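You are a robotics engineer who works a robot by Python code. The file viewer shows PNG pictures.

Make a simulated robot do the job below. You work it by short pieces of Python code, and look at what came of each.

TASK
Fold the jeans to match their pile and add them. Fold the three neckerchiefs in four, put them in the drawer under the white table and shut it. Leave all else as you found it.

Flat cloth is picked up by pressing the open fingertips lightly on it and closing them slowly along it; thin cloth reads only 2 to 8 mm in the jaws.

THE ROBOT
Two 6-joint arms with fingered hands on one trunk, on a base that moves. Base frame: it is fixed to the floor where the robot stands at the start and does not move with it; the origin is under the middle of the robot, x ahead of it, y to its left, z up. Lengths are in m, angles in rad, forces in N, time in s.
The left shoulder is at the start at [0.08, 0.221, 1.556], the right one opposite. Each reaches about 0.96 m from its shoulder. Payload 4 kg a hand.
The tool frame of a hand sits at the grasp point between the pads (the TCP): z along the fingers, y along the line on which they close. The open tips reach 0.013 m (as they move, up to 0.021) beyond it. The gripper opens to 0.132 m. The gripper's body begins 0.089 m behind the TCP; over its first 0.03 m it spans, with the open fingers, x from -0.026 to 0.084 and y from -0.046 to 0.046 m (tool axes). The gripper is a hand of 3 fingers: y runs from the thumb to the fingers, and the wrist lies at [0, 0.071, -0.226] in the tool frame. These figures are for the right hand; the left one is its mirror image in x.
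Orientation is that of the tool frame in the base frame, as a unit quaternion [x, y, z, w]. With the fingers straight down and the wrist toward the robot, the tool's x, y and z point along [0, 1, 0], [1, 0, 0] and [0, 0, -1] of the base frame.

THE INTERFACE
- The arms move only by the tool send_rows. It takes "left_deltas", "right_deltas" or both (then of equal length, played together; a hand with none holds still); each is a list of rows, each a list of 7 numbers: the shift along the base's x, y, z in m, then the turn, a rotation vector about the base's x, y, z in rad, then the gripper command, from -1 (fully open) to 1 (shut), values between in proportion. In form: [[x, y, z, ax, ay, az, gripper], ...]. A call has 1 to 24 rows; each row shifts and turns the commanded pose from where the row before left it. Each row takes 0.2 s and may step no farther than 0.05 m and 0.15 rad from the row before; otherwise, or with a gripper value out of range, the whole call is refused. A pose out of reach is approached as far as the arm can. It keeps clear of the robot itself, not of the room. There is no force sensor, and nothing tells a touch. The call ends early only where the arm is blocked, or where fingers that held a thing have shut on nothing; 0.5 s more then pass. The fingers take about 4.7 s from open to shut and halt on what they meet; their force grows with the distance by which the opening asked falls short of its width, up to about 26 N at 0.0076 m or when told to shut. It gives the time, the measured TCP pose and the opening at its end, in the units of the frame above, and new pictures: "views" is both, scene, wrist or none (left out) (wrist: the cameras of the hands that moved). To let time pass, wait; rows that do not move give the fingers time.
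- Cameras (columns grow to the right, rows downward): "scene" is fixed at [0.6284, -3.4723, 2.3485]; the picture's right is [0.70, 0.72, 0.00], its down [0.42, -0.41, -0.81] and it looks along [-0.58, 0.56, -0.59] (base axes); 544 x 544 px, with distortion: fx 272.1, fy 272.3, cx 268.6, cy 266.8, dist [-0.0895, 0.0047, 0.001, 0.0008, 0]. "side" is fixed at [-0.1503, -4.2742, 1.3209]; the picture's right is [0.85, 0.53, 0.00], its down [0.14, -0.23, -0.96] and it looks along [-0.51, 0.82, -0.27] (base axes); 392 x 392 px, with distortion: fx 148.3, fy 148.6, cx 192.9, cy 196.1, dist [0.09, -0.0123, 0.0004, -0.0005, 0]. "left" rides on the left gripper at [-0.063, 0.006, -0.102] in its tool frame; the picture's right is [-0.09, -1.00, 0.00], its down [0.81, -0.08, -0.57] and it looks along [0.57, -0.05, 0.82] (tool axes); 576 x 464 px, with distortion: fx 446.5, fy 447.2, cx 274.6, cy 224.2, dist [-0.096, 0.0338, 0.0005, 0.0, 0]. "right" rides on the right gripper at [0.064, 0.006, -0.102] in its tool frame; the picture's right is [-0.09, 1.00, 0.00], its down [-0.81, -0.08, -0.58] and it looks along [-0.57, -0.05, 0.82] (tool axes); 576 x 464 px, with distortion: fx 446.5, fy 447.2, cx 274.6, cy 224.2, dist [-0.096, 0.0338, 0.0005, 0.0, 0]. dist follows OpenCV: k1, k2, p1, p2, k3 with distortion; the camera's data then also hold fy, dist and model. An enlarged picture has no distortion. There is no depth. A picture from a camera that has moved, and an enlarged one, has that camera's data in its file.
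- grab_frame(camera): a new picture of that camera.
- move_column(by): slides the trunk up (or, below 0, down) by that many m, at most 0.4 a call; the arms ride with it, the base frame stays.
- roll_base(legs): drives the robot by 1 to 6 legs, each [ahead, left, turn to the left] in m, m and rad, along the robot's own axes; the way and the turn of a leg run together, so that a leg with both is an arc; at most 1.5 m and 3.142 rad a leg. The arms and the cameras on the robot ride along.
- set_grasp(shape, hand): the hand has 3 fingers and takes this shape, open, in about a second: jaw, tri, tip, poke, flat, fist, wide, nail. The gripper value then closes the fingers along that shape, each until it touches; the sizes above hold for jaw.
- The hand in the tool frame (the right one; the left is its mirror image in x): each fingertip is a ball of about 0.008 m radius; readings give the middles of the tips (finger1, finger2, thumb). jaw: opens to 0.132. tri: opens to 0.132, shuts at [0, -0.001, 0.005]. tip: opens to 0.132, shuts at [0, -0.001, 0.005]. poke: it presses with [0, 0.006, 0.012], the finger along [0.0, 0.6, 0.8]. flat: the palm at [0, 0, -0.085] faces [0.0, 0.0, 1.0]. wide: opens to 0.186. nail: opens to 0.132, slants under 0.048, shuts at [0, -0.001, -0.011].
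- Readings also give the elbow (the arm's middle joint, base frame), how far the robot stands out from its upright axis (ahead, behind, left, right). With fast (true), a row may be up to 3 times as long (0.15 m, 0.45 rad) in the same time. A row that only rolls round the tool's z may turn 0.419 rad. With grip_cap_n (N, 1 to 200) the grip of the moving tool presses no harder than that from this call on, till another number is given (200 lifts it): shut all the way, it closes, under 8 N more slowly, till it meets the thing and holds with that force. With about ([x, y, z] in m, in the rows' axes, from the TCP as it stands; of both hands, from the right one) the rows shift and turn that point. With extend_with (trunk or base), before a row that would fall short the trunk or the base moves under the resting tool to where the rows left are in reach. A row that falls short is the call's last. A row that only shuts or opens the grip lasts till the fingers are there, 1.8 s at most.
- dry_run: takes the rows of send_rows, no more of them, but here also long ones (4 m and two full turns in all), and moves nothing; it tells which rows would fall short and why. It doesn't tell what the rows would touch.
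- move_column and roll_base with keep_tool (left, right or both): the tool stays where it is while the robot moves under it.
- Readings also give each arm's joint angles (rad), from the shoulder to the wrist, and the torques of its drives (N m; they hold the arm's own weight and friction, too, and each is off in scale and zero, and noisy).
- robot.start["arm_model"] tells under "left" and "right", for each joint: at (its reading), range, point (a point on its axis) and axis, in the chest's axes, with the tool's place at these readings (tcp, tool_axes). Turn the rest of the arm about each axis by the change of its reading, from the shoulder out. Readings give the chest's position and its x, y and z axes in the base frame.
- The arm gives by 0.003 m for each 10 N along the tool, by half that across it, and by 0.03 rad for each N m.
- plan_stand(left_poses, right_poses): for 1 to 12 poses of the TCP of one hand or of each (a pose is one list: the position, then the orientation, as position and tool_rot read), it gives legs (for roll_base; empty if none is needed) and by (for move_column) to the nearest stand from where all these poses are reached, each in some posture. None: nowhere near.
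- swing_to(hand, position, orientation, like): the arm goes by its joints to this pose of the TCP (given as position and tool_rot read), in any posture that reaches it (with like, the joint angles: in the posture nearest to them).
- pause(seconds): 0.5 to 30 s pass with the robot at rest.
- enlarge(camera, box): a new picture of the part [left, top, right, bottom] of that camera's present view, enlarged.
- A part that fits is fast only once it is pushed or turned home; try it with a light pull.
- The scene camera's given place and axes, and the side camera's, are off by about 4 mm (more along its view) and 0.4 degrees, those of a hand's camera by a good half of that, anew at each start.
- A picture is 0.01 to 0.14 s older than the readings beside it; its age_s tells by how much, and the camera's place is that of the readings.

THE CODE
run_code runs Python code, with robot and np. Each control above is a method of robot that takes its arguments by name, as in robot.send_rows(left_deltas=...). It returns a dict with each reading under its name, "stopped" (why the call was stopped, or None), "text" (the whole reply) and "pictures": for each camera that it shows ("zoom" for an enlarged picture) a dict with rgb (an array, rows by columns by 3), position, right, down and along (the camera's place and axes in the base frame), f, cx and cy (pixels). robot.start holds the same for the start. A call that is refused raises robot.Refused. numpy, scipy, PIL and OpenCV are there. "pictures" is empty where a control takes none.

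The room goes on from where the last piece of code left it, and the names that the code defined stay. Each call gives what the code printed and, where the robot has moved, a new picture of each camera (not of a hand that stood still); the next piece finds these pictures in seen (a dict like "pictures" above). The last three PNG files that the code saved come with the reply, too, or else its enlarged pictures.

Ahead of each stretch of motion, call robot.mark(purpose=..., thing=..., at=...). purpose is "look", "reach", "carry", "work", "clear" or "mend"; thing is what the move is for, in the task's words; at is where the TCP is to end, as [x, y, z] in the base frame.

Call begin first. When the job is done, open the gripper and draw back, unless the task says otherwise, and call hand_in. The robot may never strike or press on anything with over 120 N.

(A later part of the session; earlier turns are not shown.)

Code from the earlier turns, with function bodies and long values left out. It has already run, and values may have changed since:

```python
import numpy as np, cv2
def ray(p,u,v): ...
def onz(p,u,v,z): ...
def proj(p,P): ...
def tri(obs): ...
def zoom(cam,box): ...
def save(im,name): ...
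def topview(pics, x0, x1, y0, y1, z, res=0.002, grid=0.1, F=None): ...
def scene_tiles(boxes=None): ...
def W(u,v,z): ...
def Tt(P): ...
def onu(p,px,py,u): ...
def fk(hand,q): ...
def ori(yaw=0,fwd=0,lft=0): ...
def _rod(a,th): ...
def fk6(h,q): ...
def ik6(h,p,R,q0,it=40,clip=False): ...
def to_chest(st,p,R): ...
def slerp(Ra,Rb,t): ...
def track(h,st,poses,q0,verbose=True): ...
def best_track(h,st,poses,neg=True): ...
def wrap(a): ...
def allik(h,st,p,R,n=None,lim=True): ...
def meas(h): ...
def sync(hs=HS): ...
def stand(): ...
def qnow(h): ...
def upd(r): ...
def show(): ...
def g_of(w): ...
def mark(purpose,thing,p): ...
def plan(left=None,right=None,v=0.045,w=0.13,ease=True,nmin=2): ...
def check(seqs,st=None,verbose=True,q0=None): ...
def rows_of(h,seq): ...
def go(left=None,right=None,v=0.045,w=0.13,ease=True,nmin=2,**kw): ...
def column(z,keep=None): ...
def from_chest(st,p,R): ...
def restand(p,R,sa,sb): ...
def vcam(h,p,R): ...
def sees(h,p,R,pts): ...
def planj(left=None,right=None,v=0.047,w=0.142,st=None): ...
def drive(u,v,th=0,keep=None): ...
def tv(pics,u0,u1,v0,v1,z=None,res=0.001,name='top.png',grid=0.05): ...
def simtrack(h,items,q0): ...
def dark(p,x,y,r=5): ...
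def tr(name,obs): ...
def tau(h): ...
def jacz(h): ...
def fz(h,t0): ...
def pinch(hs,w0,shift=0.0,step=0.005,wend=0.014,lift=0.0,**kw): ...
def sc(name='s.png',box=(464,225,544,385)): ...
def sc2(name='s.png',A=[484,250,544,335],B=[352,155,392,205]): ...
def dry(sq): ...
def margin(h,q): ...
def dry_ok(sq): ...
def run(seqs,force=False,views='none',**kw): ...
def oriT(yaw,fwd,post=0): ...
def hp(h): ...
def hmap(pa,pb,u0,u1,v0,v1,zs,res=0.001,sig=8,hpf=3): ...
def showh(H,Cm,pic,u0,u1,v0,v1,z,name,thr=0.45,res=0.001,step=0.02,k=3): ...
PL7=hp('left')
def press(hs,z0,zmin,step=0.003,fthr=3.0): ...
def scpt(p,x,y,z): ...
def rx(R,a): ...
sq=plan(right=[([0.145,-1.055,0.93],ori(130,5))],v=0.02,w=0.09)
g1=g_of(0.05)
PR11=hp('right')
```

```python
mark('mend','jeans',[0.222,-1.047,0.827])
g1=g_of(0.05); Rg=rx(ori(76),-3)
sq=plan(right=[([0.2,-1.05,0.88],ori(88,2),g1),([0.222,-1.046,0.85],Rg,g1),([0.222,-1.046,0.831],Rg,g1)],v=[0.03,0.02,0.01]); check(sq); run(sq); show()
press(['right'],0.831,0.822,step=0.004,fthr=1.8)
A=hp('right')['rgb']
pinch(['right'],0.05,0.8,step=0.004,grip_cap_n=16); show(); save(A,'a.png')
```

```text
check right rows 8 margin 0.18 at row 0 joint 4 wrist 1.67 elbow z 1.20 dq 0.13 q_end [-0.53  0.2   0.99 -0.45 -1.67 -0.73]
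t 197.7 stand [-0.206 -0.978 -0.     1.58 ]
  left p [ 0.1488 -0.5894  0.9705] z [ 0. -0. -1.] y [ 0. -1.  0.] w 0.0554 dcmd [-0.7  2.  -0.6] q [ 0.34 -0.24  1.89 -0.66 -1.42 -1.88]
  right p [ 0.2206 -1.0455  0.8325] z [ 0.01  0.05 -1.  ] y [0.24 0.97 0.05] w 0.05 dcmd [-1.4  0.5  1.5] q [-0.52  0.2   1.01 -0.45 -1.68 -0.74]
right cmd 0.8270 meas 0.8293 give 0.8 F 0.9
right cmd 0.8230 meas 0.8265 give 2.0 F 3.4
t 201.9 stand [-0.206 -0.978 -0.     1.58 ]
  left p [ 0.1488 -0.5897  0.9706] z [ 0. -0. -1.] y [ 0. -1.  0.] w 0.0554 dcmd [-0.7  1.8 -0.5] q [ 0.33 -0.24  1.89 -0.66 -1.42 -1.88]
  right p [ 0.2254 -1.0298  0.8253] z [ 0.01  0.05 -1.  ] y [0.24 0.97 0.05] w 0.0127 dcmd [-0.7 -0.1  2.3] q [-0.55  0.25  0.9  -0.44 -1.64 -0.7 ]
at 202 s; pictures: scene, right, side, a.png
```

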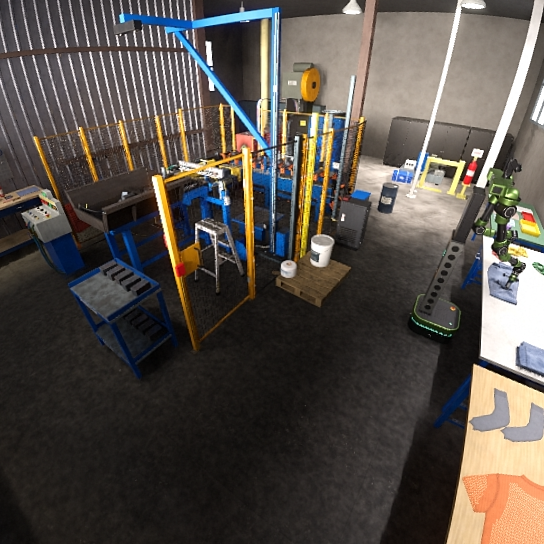

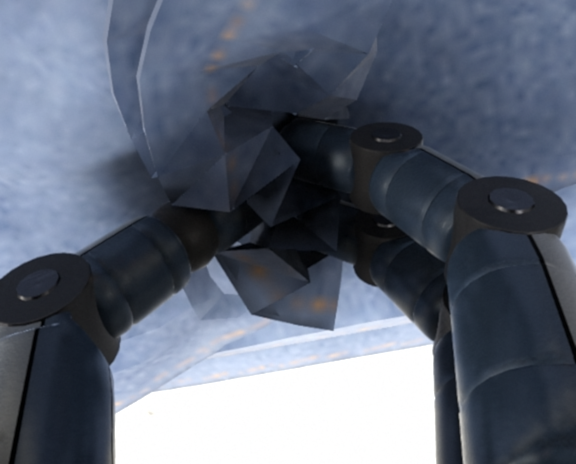

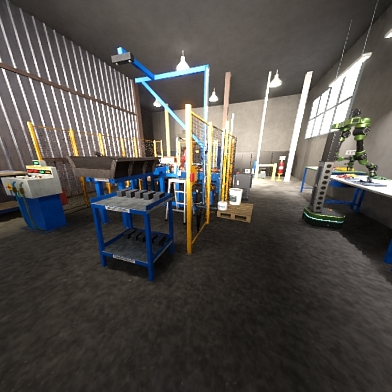

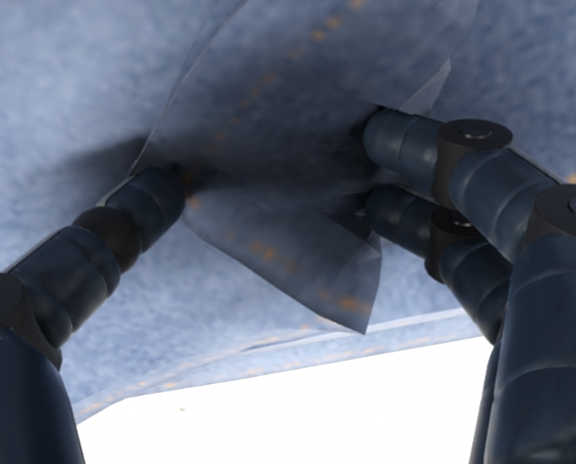

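```python
sq=plan(right=[([0.235,-1.01,0.86],ori(85,0)),([0.262,-0.965,0.862],ori(92,0))],v=0.015); check(sq); run(sq)
a=zoom('scene',[486,270,526,302]); A=cv2.resize(a['rgb'],(760,760),interpolation=cv2.INTER_CUBIC)
g1=g_of(0.045)
sq=plan(right=[([0.268,-0.94,0.858],ori(94,0),g1)],nmin=7); check(sq); run(sq); show()
a=zoom('scene',[486,270,526,302]); save(np.hstack([A,cv2.resize(a['rgb'],(760,760),interpolation=cv2.INTER_CUBIC)]),'a.png')
```

```text
check right rows 8 margin 0.28 at row 2 joint 4 wrist 1.63 elbow z 1.23 dq 0.08 q_end [-0.67  0.43  0.74 -0.54 -1.63 -0.84]
check right rows 7 margin 0.19 at row 6 joint 2 wrist 1.54 elbow z 1.26 dq 0.04 q_end [-0.7   0.54  0.54 -0.54 -1.54 -0.79]
t 206.4 stand [-0.206 -0.978 -0.     1.58 ]
  left p [ 0.1491 -0.5891  0.9703] z [ 0. -0. -1.] y [ 0. -1.  0.] w 0.0554 dcmd [-0.4  2.3 -0.8] q [ 0.34 -0.24  1.9  -0.66 -1.42 -1.88]
  right p [ 0.268  -0.9397  0.8586] z [-0.   -0.01 -1.  ] y [-0.07  1.   -0.01] w 0.0446 dcmd [-0.   0.3  0.6] q [-0.7   0.54  0.55 -0.55 -1.56 -0.79]
at 207 s; pictures: scene, right, side, a.png
```

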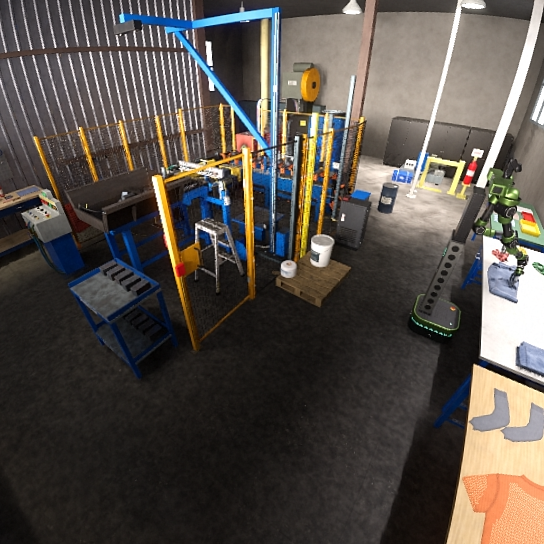

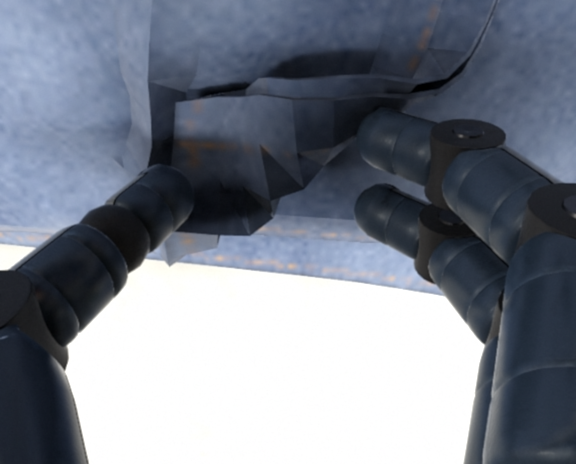

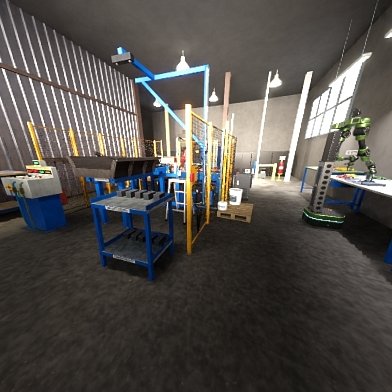

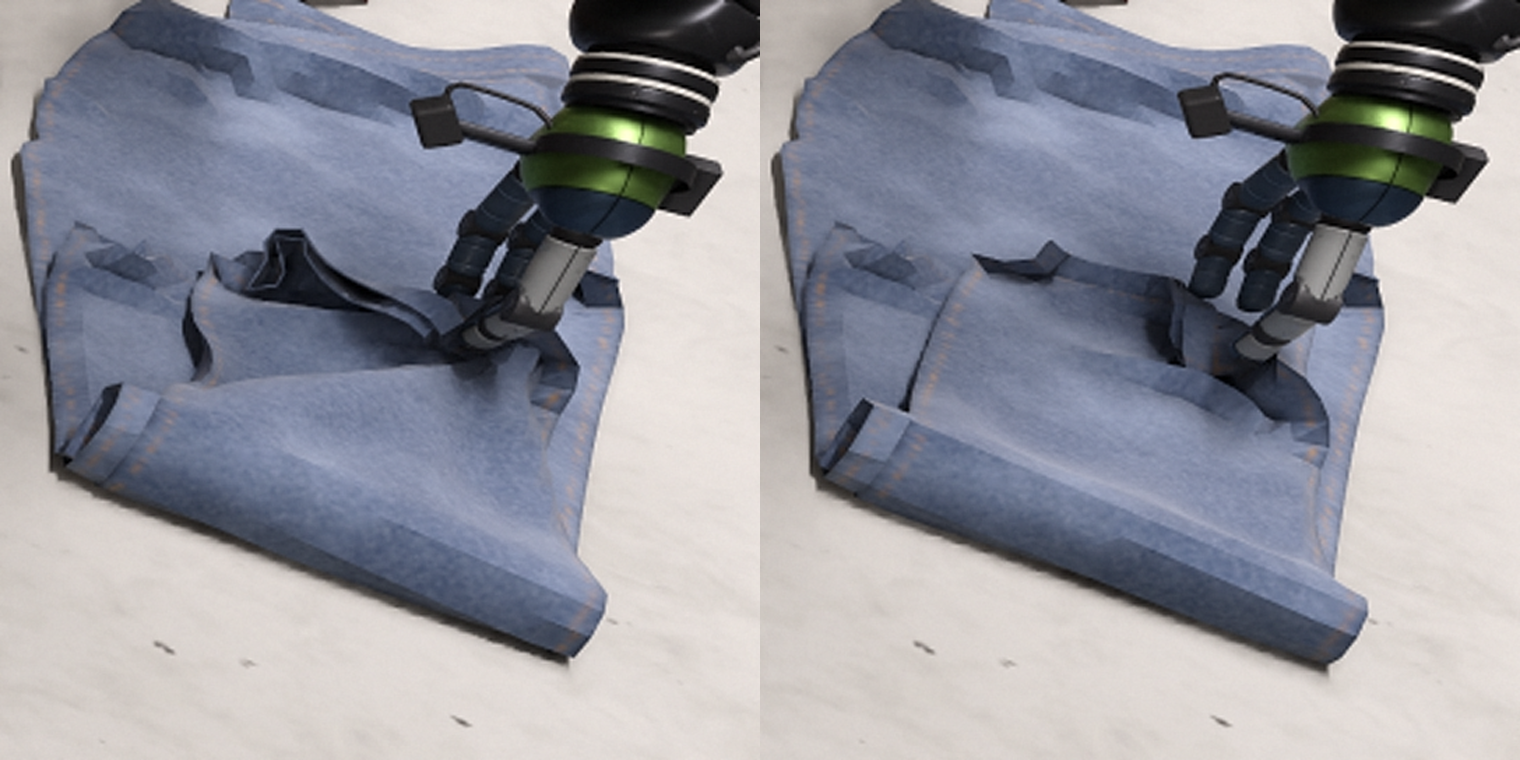

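```python
mark('clear','jeans',[0.1,-1.15,1.02])
sq=plan(right=[([0.265,-0.935,0.89],ori(97,3),g1),([0.17,-1.02,0.97],ori(105,8),g1),([0.10,-1.13,1.0],ori(105,5),g1)],v=0.04); check(sq); run(sq); show()
PR12=hp('right'); tv([PR12],0.05,0.42,-1.35,-0.8,z=0.825,res=0.0005,name='b.png',grid=0.05)
_=sc2('a.png',A=[484,258,534,320])
```

```text
check right rows 9 margin 0.03 at row 8 joint 1 wrist 1.64 elbow z 1.20 dq 0.27 q_end [-0.63 -0.4   2.09 -0.72 -1.84 -1.32]
t 208.9 stand [-0.206 -0.978 -0.     1.58 ]
  left p [ 0.1485 -0.5901  0.9709] z [ 0. -0. -1.] y [ 0. -1.  0.] w 0.0554 dcmd [-1.   1.3 -0.2] q [ 0.33 -0.24  1.89 -0.66 -1.42 -1.88]
  right p [ 0.0997 -1.1303  1.0011] z [ 0.08 -0.   -1.  ] y [-0.26  0.96 -0.02] w 0.0446 dcmd [-0.3 -0.3  1.1] q [-0.63 -0.4   2.1  -0.72 -1.84 -1.33]
at 209 s; pictures: scene, right, side, b.png, a.png
```

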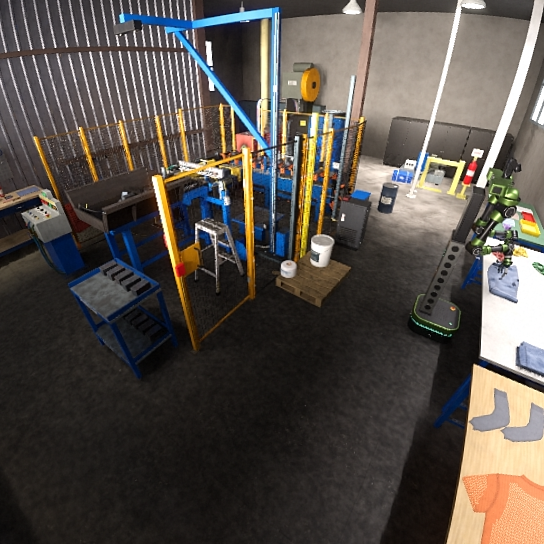

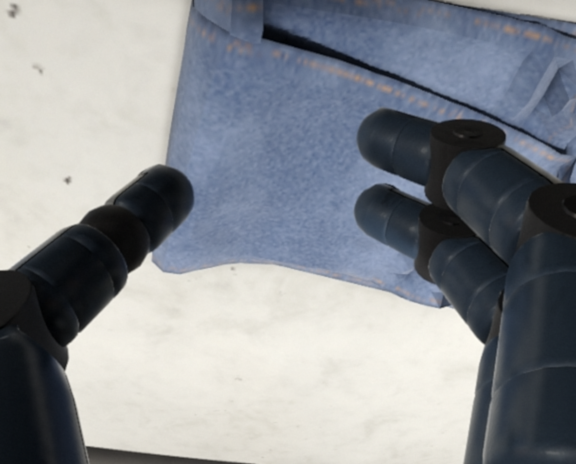

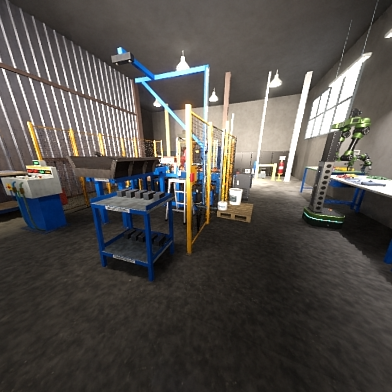

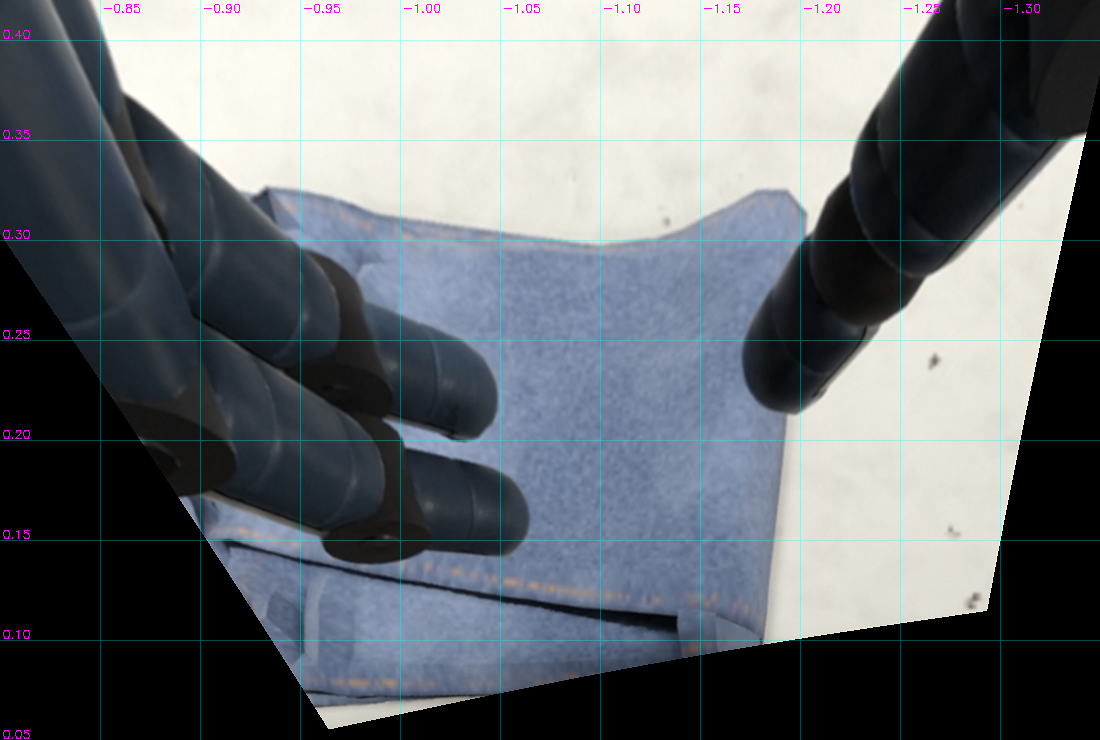

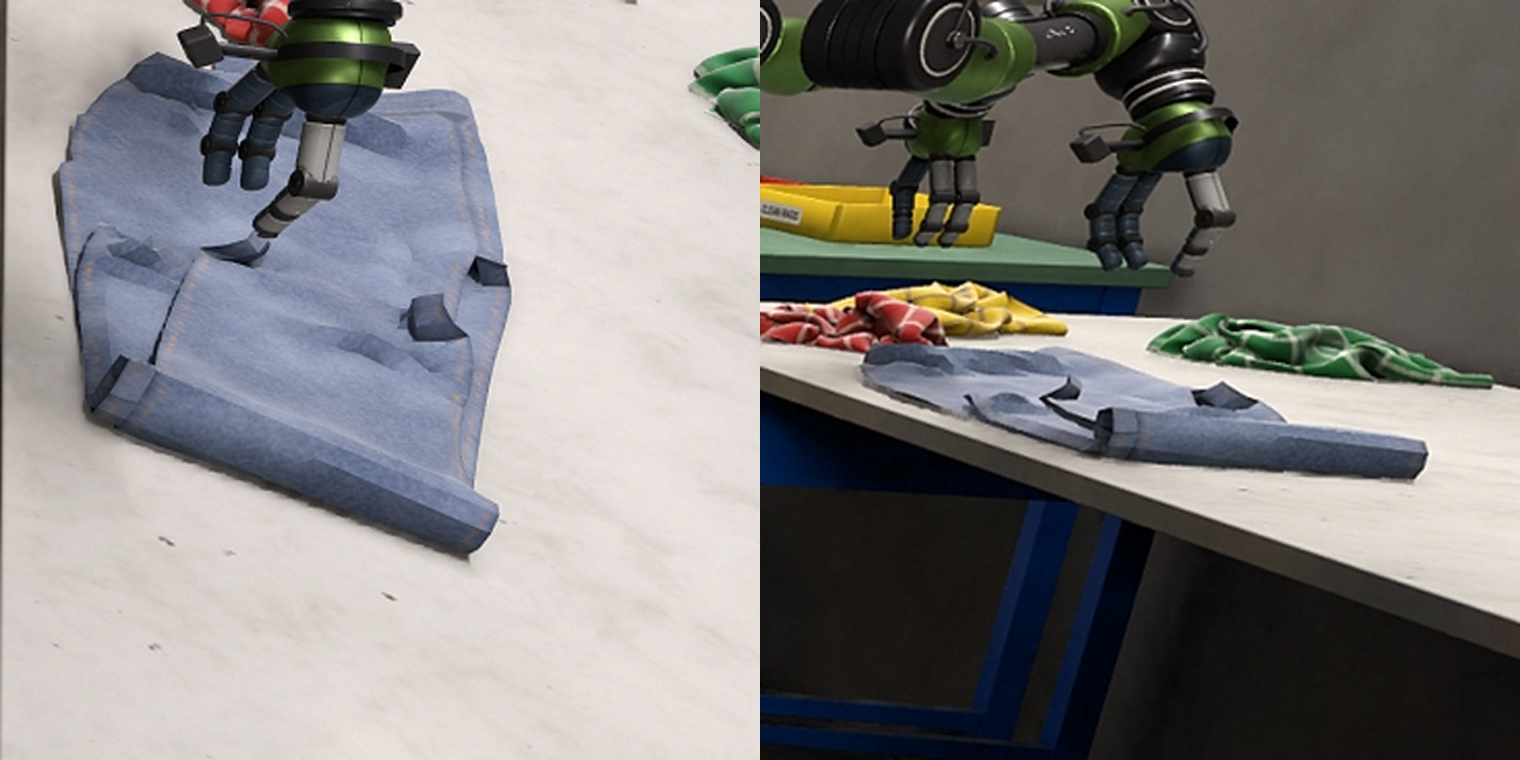

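```python
mark('work','jeans',[0.19,-1.2,0.83])
g1=g_of(0.012)
sq=plan(right=[([0.17,-1.11,0.90],ori(95,2),g1),([0.19,-1.115,0.83],ori(90,0),g1)],v=[0.035,0.018]); check(sq); run(sq); show()
go(right=[([0.19,-1.185,0.829],ori(90,0),g1)],v=0.012); show()
_=sc2('a.png',A=[484,268,524,320])
```

```text
check right rows 9 margin 0.07 at row 0 joint 1 wrist 1.58 elbow z 1.20 dq 0.15 q_end [-0.46  0.01  1.22 -0.61 -1.58 -1.01]
t 211.3 stand [-0.206 -0.978 -0.     1.58 ]
  left p [ 0.1488 -0.5897  0.9706] z [ 0. -0. -1.] y [ 0. -1.  0.] w 0.0554 dcmd [-0.7  1.8 -0.5] q [ 0.33 -0.24  1.89 -0.66 -1.42 -1.88]
  right p [ 0.1897 -1.1152  0.831 ] z [ 0. -0. -1.] y [ 0.  1. -0.] w 0.0109 dcmd [-0.3 -0.2  1. ] q [-0.45  0.    1.23 -0.62 -1.59 -1.01]
t 213.1 stand [-0.206 -0.978 -0.     1.58 ]
  left p [ 0.1489 -0.5897  0.9706] z [ 0. -0. -1.] y [ 0. -1.  0.] w 0.0554 dcmd [-0.6  1.7 -0.5] q [ 0.33 -0.24  1.89 -0.66 -1.42 -1.88]
  right p [ 0.1899 -1.1847  0.8299] z [ 0. -0. -1.] y [ 0.  1. -0.] w 0.012 dcmd [-0.1  0.3  0.9] q [-0.26 -0.06  1.3  -0.68 -1.48 -1.16]
at 213 s; pictures: scene, right, side, a.png
```

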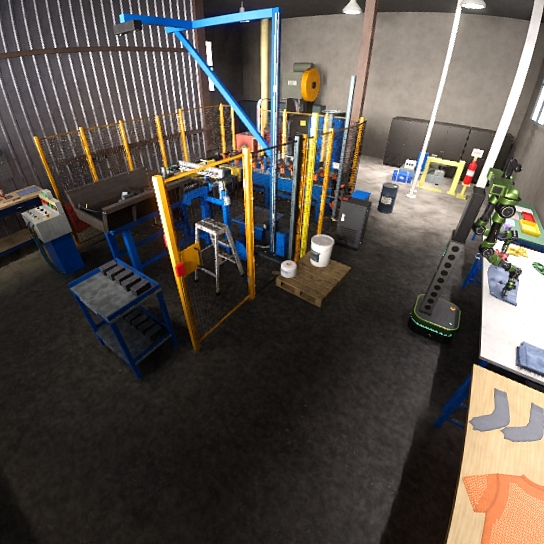

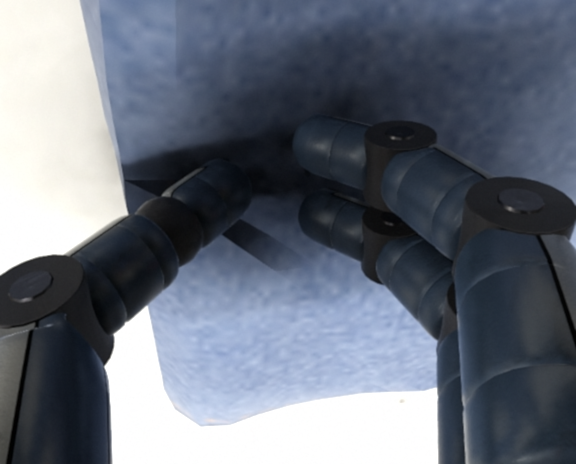

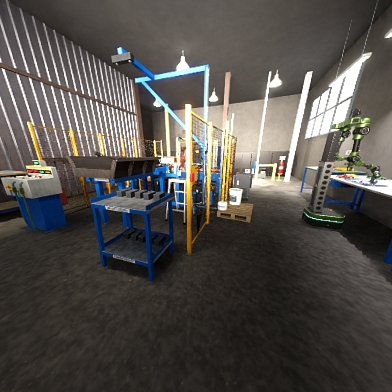

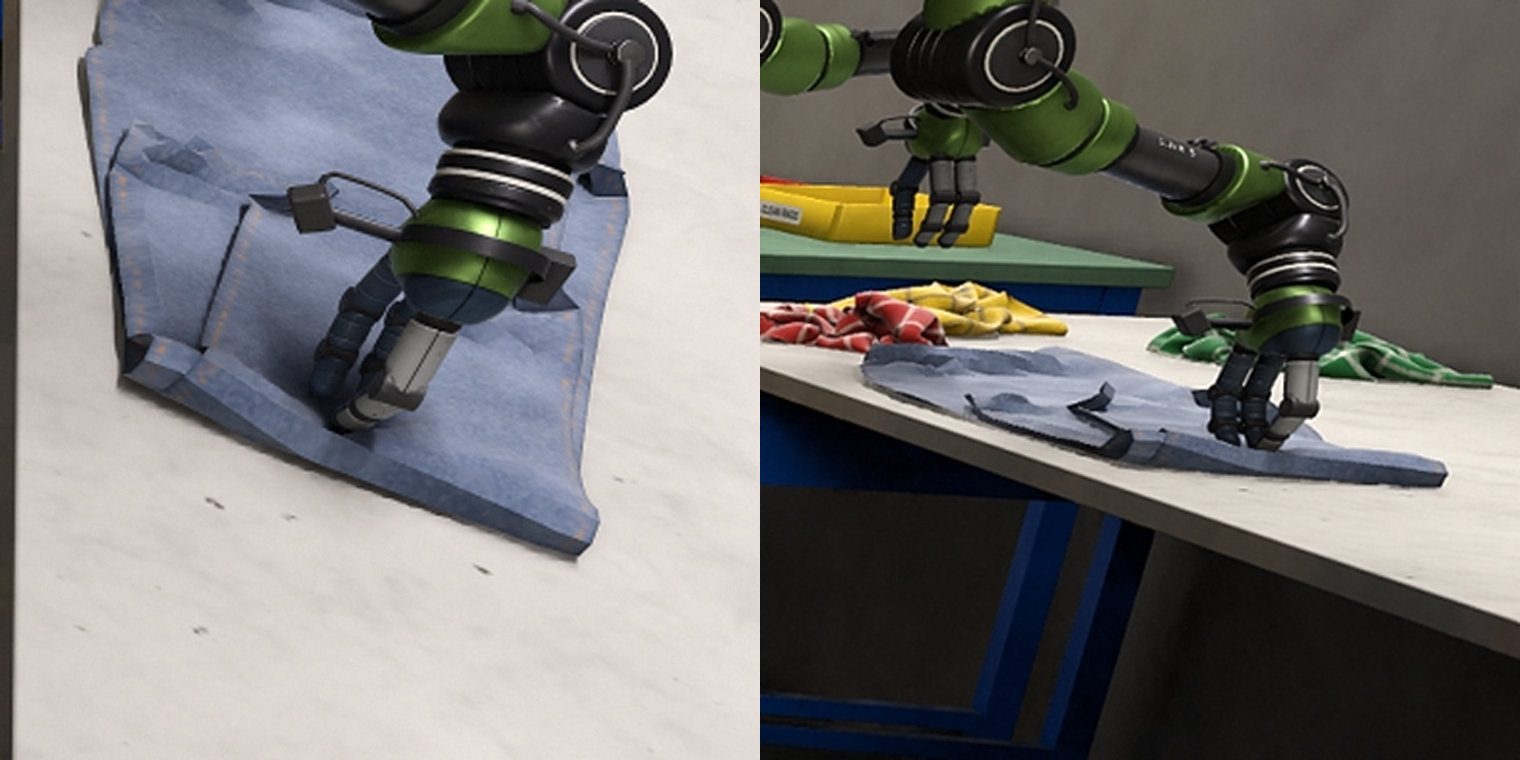

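```python
for su,cz in ((-0.19,1.58),(-0.19,1.5)):
    s1=(su,-0.56,0,cz); s2=(su,-0.90,0,cz)
    p0=([0.245,-0.55,0.90],ori(90)); q0=[x for x in allik('right',s1,*p0,lim=False) if x[4]<0][0]
    simtrack('right',[(s1,[p0,([0.245,-0.55,0.816],ori(90)),([0.245,-0.60,0.93],ori(90,0,20)),([0.245,-0.68,1.0],ori(90,0,45))]),(s2,[([0.245,-1.02,1.0],ori(90,0,45)),([0.245,-1.09,0.93],ori(90,0,75)),([0.245,-1.14,0.875],ori(90,0,90))])],q0)
```

```text
r [ 0.245 -0.55   0.9  ] q [-0.71  0.27  1.1  -0.53 -1.83 -0.88] mg 0.17 j4 wr 1.83 elb z 1.23 
r [ 0.245 -0.55   0.816] q [-0.71  0.46  0.53 -0.51 -1.5  -0.69] mg 0.18 j2 wr 1.50 elb z 1.26 
r [ 0.245 -0.6    0.93 ] q [-0.45  0.03  1.53 -0.32 -1.71 -1.14] mg 0.30 j4 wr 1.61 elb z 1.21 
r [ 0.245 -0.68   1.   ] q [ 0.02 -0.08  1.77  0.09 -1.7  -1.58] mg 0.31 j4 wr 1.68 elb z 1.20 
r [ 0.245 -1.02   1.   ] q [ 0.02 -0.08  1.77  0.09 -1.7  -1.58] mg 0.31 j4 wr 1.70 elb z 1.20 
r [ 0.245 -1.09   0.93 ] q [ 0.45  0.13  1.08  0.54 -1.51 -2.13] mg 0.36 j1 wr 1.51 elb z 1.21 
r [ 0.245 -1.14   0.875] q [ 0.61  0.57  0.04  0.68 -1.28 -2.6 ] mg -1.00 j2 wr 1.21 elb z 1.29 ERR
r [ 0.245 -0.55   0.9  ] q [-0.71  0.23  1.4  -0.58 -2.05 -1.03] mg -0.04 j4 wr 2.05 elb z 1.14 
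r [ 0.245 -0.55   0.816] q [-0.71  0.27  1.09 -0.53 -1.82 -0.88] mg 0.03 j4 wr 1.82 elb z 1.15 
r [ 0.245 -0.6    0.93 ] q [-0.45  0.03  1.76 -0.33 -1.93 -1.22] mg 0.07 j4 wr 1.86 elb z 1.13 
r [ 0.245 -0.68   1.   ] q [ 0.02 -0.05  1.98  0.09 -1.93 -1.56] mg 0.07 j4 wr 1.91 elb z 1.12 
r [ 0.245 -1.02   1.   ] q [ 0.02 -0.05  1.98  0.09 -1.93 -1.56] mg 0.07 j4 wr 1.93 elb z 1.12 
r [ 0.245 -1.09   0.93 ] q [ 0.45  0.05  1.43  0.55 -1.74 -2.  ] mg 0.14 j4 wr 1.74 elb z 1.13 
r [ 0.245 -1.14   0.875] q [ 0.61  0.34  0.67  0.68 -1.6  -2.37] mg 0.30 j4 wr 1.60 elb z 1.16
at 213 s; pictures: none, as the robot has not moved
```

```python
mark('reach','jeans',[0.245,-0.55,0.816])
st=stand(); s1=(-0.19,-0.53,0,1.58); g1=g_of(0.054)
tR=restand(np.array([0.215,-0.555,0.92]),ori(90),s1,st)
sq=plan(right=[([0.19,-1.185,0.87],ori(90),g1),(*tR,g1)],v=0.04); check(sq); run(sq)
drive(*s1[:3]); show()
PR13=hp('right'); tv([PR13],0.15,0.42,-0.68,-0.42,z=0.812,res=0.0003,name='b.png',grid=0.02)
_=sc2('a.png',A=[484,258,534,320])
```

```text
check right rows 9 margin 0.09 at row 8 joint 4 wrist 1.52 elbow z 1.20 dq 0.10 q_end [-0.69  0.12  1.37 -0.55 -1.92 -0.96]
t 218.4 stand [-0.195 -0.532  0.015  1.58 ]
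  left p [ 0.1599 -0.1356  0.9697] z [ 0. -0. -1.] y [ 0.01 -1.    0.  ] w 0.0554 dcmd [0. 0. 0.] q [ 0.33 -0.24  1.9  -0.66 -1.42 -1.88]
  right p [ 0.212  -0.5487  0.9208] z [ 0.   -0.01 -1.  ] y [-0.01  1.   -0.01] w 0.054 dcmd [0. 0. 0.] q [-0.69  0.11  1.38 -0.56 -1.92 -0.96]
at 218 s; pictures: scene, right, left, side, b.png, a.png
```

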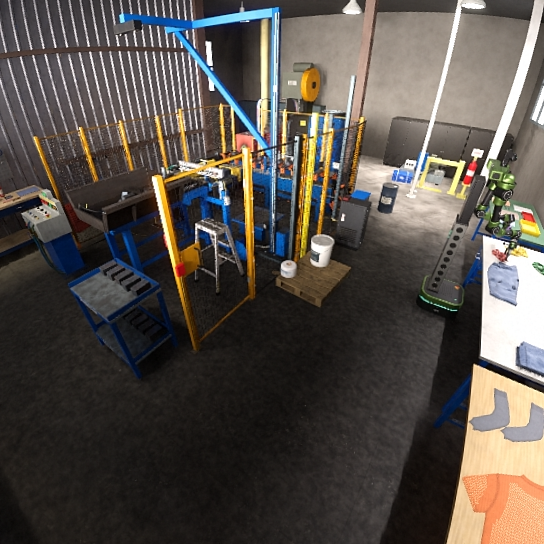

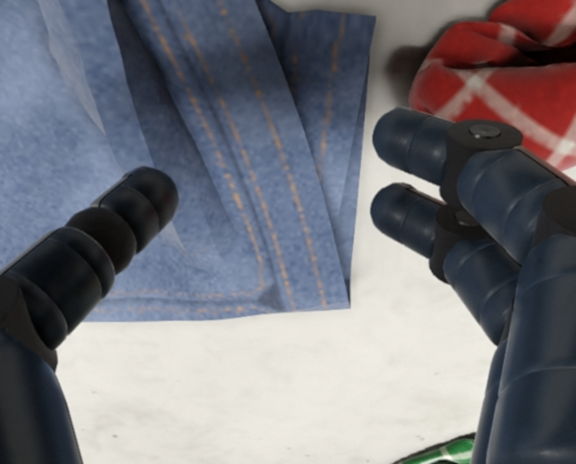

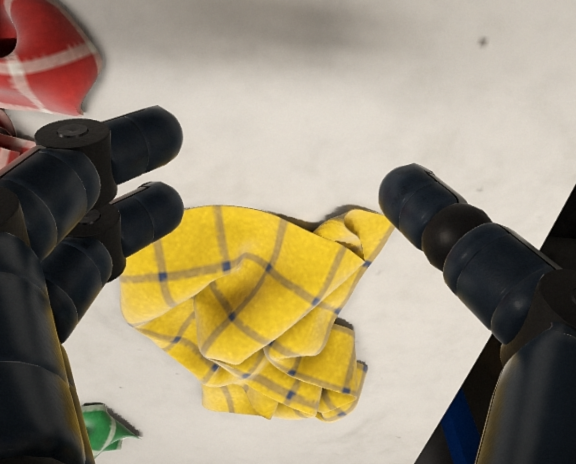

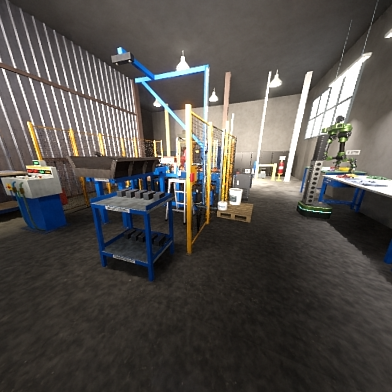

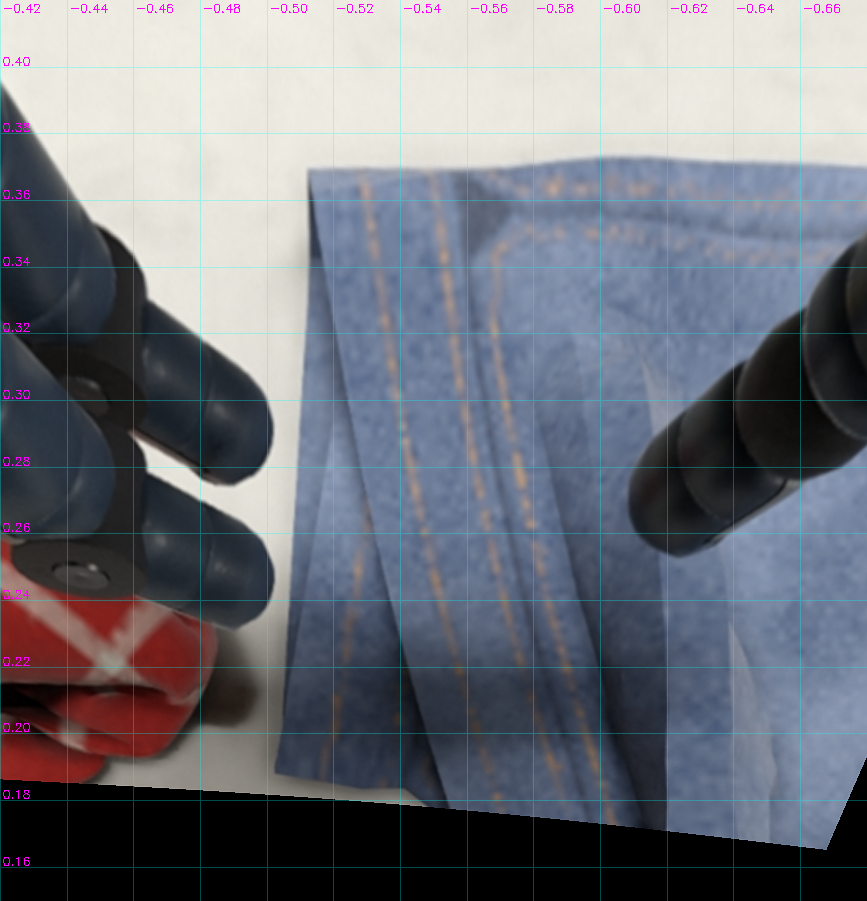

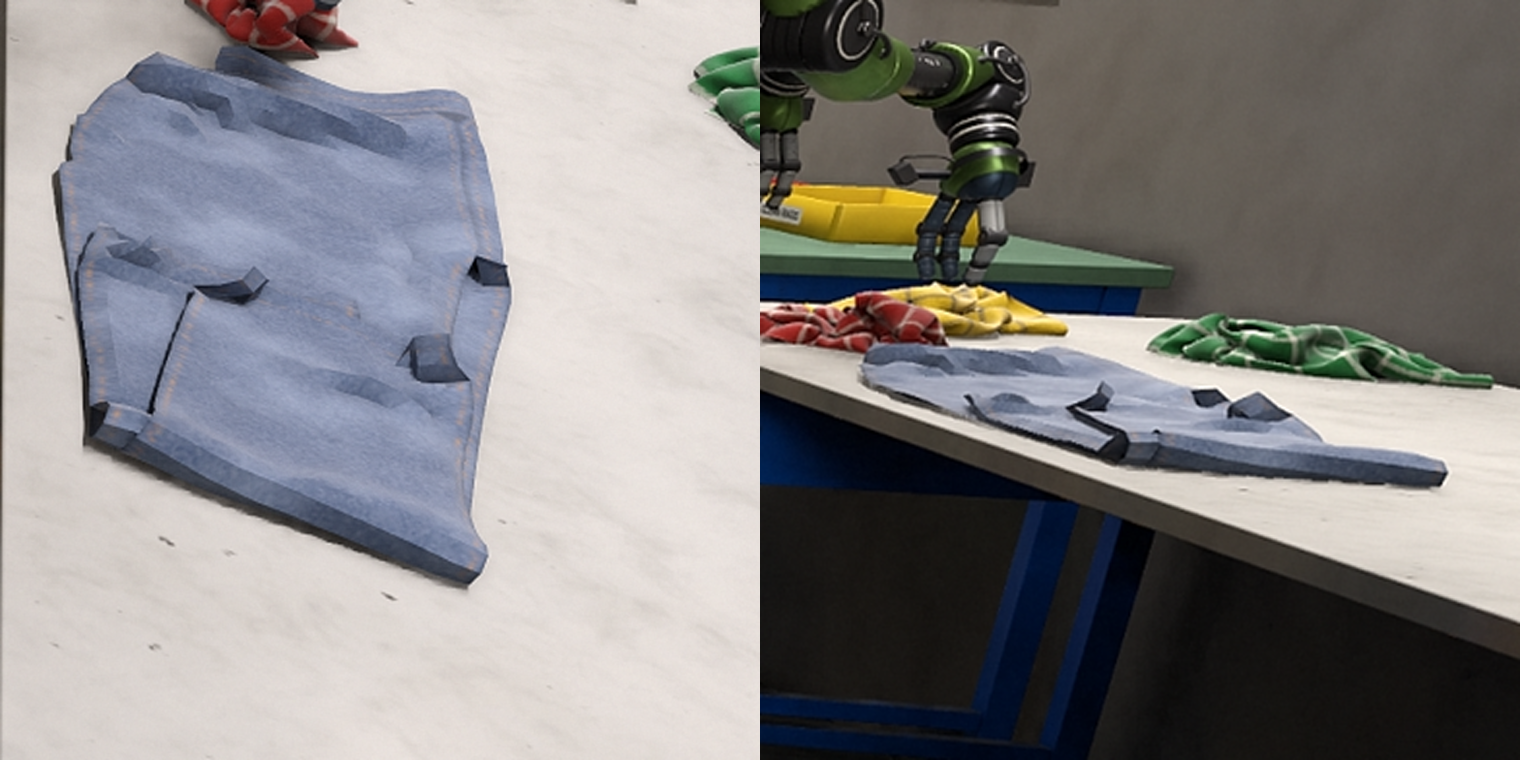

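```python
tr('Bo corner',[(PL7,409,129),(PR13,376,15)])
tr('centre corner',[(PL7,343,325),(PR13,350,308)])
box=(0.16,0.40,-0.68,-0.46); zs=np.arange(0.795,0.86,0.001)
H,Cm=hmap(PR13,PL7,*box,zs,sig=6); i1=showh(H,Cm,PR13,*box,0.815,None,thr=0.45,step=0.012,k=4)
a=zoom('scene',[490,256,520,276]); b=zoom('side',[356,172,376,187])
save(i1,'a.png'); save(np.vstack([cv2.resize(a['rgb'],(900,600),interpolation=cv2.INTER_CUBIC),cv2.resize(b['rgb'],(900,675),interpolation=cv2.INTER_CUBIC)]),'b.png')
```

```text
Bo corner [ 0.1876 -0.5027  0.8143] [0.0003, 0.0003]
centre corner [ 0.3634 -0.513   0.8178] [0.0001, 0.0001]
at 218 s; pictures: a.png, b.png
```

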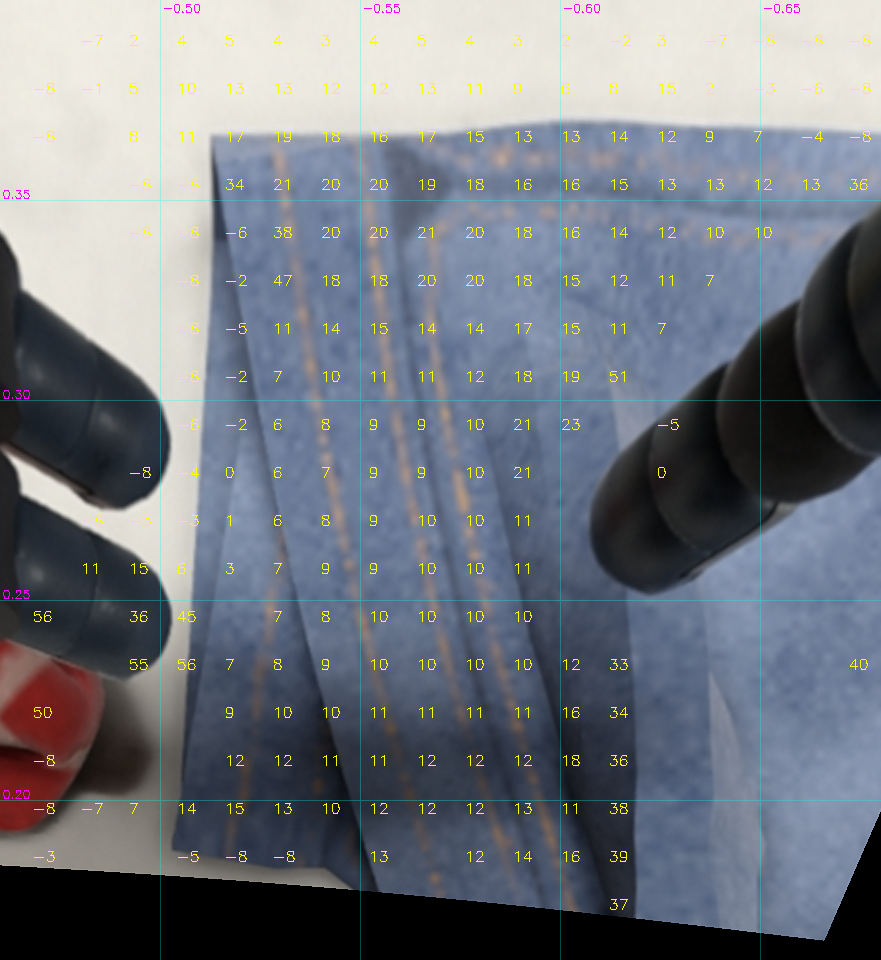

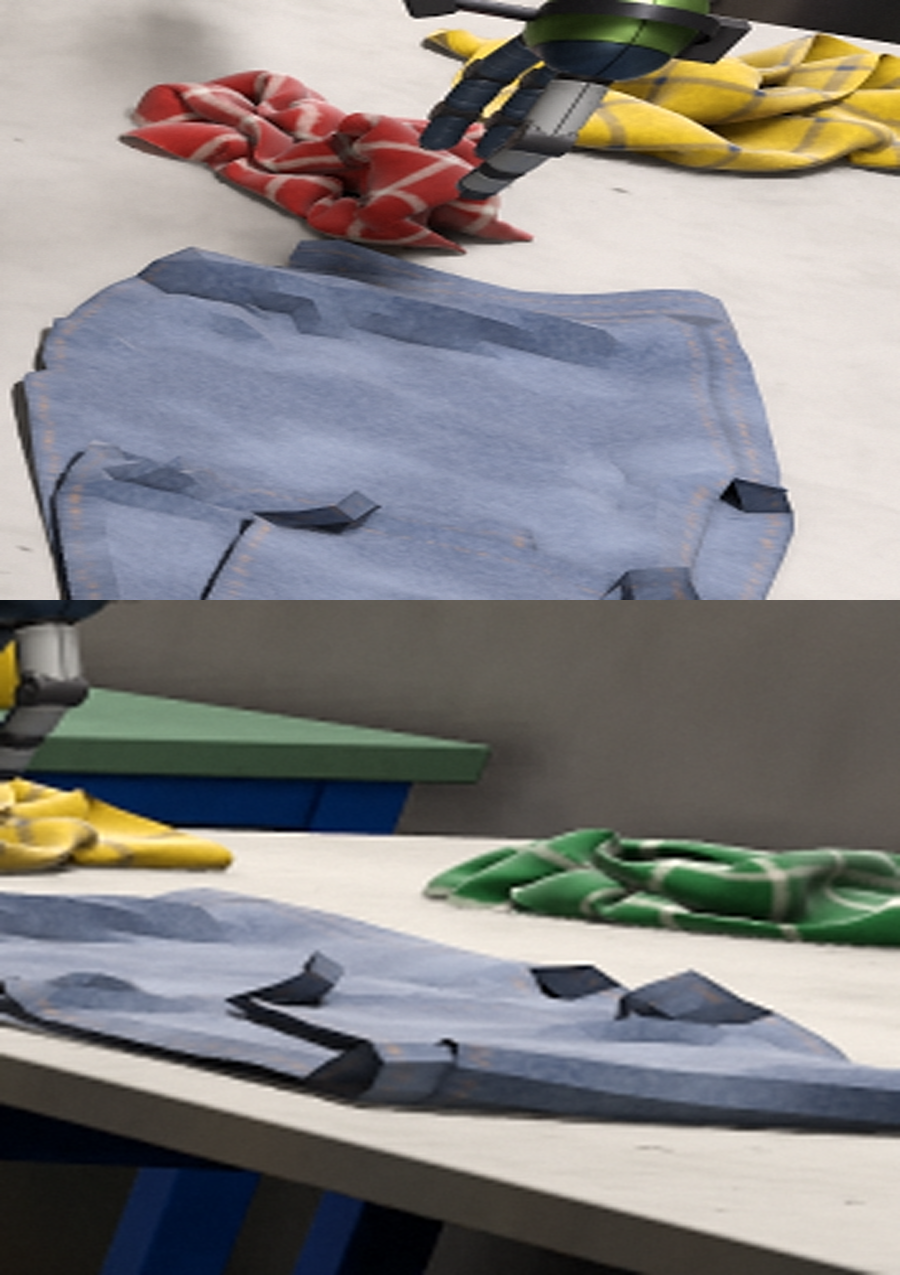

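```python
Rg=rx(ori(90),1.2)
sq=plan(right=[([0.25,-0.553,0.86],Rg,g1),([0.25,-0.553,0.825],Rg,g1)],v=[0.025,0.014]); check(sq); run(sq)
t0={'right':tau('right')}
go(right=[([0.25,-0.553,0.813],Rg,g1)],v=0.006); show(); print(fz('right',t0['right']))
A=hp('right')['rgb']
pinch(['right'],0.054,-0.8,step=0.004,grip_cap_n=24); show(); save(A,'a.png')
a=zoom('scene',[490,256,520,276]); save(cv2.resize(a['rgb'],(900,600),interpolation=cv2.INTER_CUBIC),'b.png')
```

```text
check right rows 7 margin 0.12 at row 0 joint 4 wrist 1.57 elbow z 1.22 dq 0.13 q_end [-0.64  0.36  0.72 -0.55 -1.57 -0.78]
t 221.6 stand [-0.193 -0.53   0.013  1.58 ]
  left p [ 0.1591 -0.1379  0.9705] z [ 0. -0. -1.] y [ 0.01 -1.    0.  ] w 0.0554 dcmd [-0.9 -2.3  0.8] q [ 0.33 -0.24  1.89 -0.66 -1.42 -1.88]
  right p [ 0.2503 -0.5543  0.8172] z [ 0.   -0.01 -1.  ] y [ 0.    1.   -0.01] w 0.0547 dcmd [ 0.3 -1.3  4.2] q [-0.63  0.37  0.68 -0.55 -1.53 -0.77]
9.94448214623948
t 224.7 stand [-0.193 -0.53   0.013  1.58 ]
  left p [ 0.1594 -0.1375  0.9704] z [ 0. -0. -1.] y [ 0.01 -1.    0.  ] w 0.0554 dcmd [-0.5 -1.9  0.7] q [ 0.33 -0.24  1.89 -0.66 -1.42 -1.88]
  right p [ 0.2504 -0.5719  0.8159] z [ 0.   -0.02 -1.  ] y [ 0.    1.   -0.02] w 0.0142 dcmd [ 0.4 -0.5  2.9] q [-0.6   0.33  0.74 -0.57 -1.54 -0.8 ]
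at 226 s; pictures: scene, right, side, a.png, b.png
```

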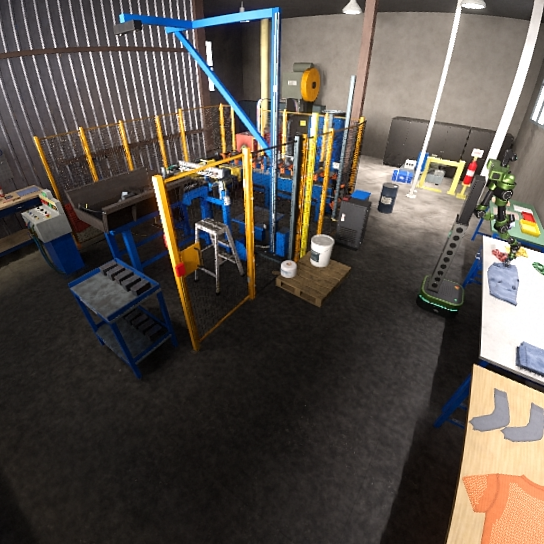

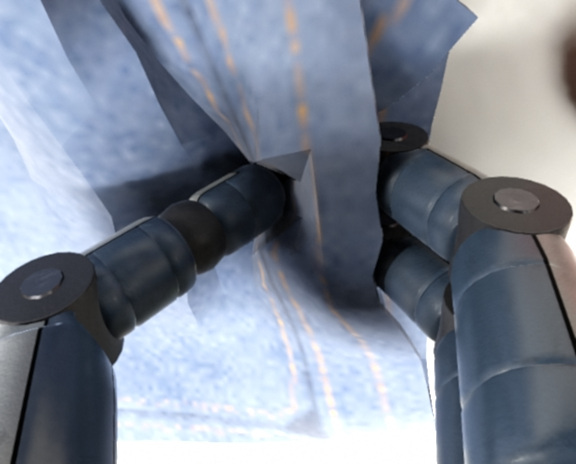

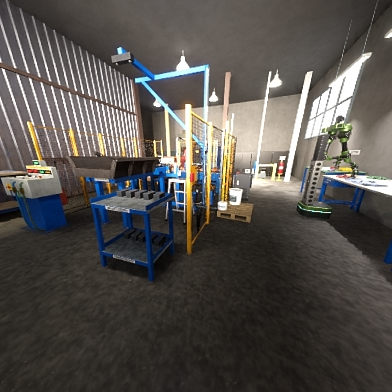

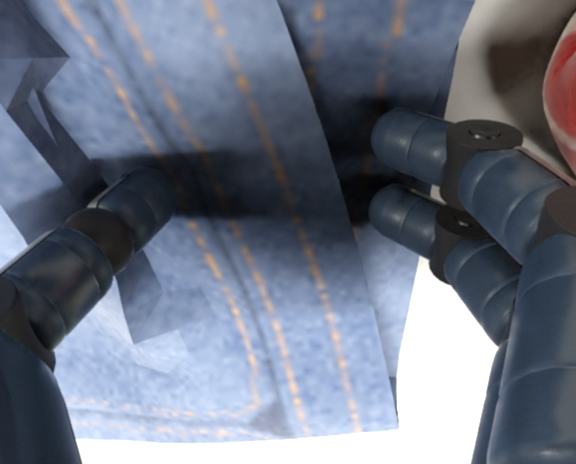

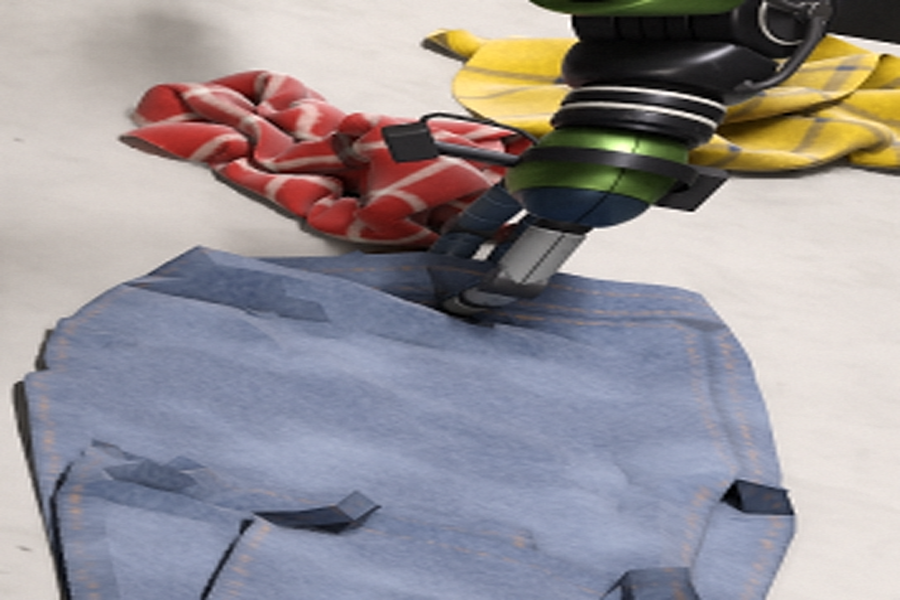

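```python
mark('work','jeans',[0.25,-1.12,0.88])
sq=plan(right=[([0.25,-0.585,0.86],ori(90,0,5)),([0.25,-0.66,0.965],ori(90,0,35))],v=[0.018,0.03]); check(sq); run(sq); show()
_=sc2('a.png',A=[484,245,534,308])
```

```text
check right rows 9 margin 0.36 at row 8 joint 4 wrist 1.55 elbow z 1.20 dq 0.15 q_end [-0.04 -0.06  1.7  -0.09 -1.65 -1.53]
t 230.0 stand [-0.193 -0.53   0.013  1.58 ]
  left p [ 0.1597 -0.1385  0.9707] z [ 0. -0. -1.] y [ 0.01 -1.    0.  ] w 0.0554 dcmd [-0.2 -2.9  1. ] q [ 0.33 -0.24  1.89 -0.66 -1.42 -1.88]
  right p [ 0.249  -0.6618  0.9646] z [ 0.    0.57 -0.82] y [0.   0.82 0.57] w 0.0118 dcmd [-1.  -1.8 -0.4] q [-0.04 -0.06  1.7  -0.09 -1.65 -1.53]
at 230 s; pictures: scene, right, side, a.png
```

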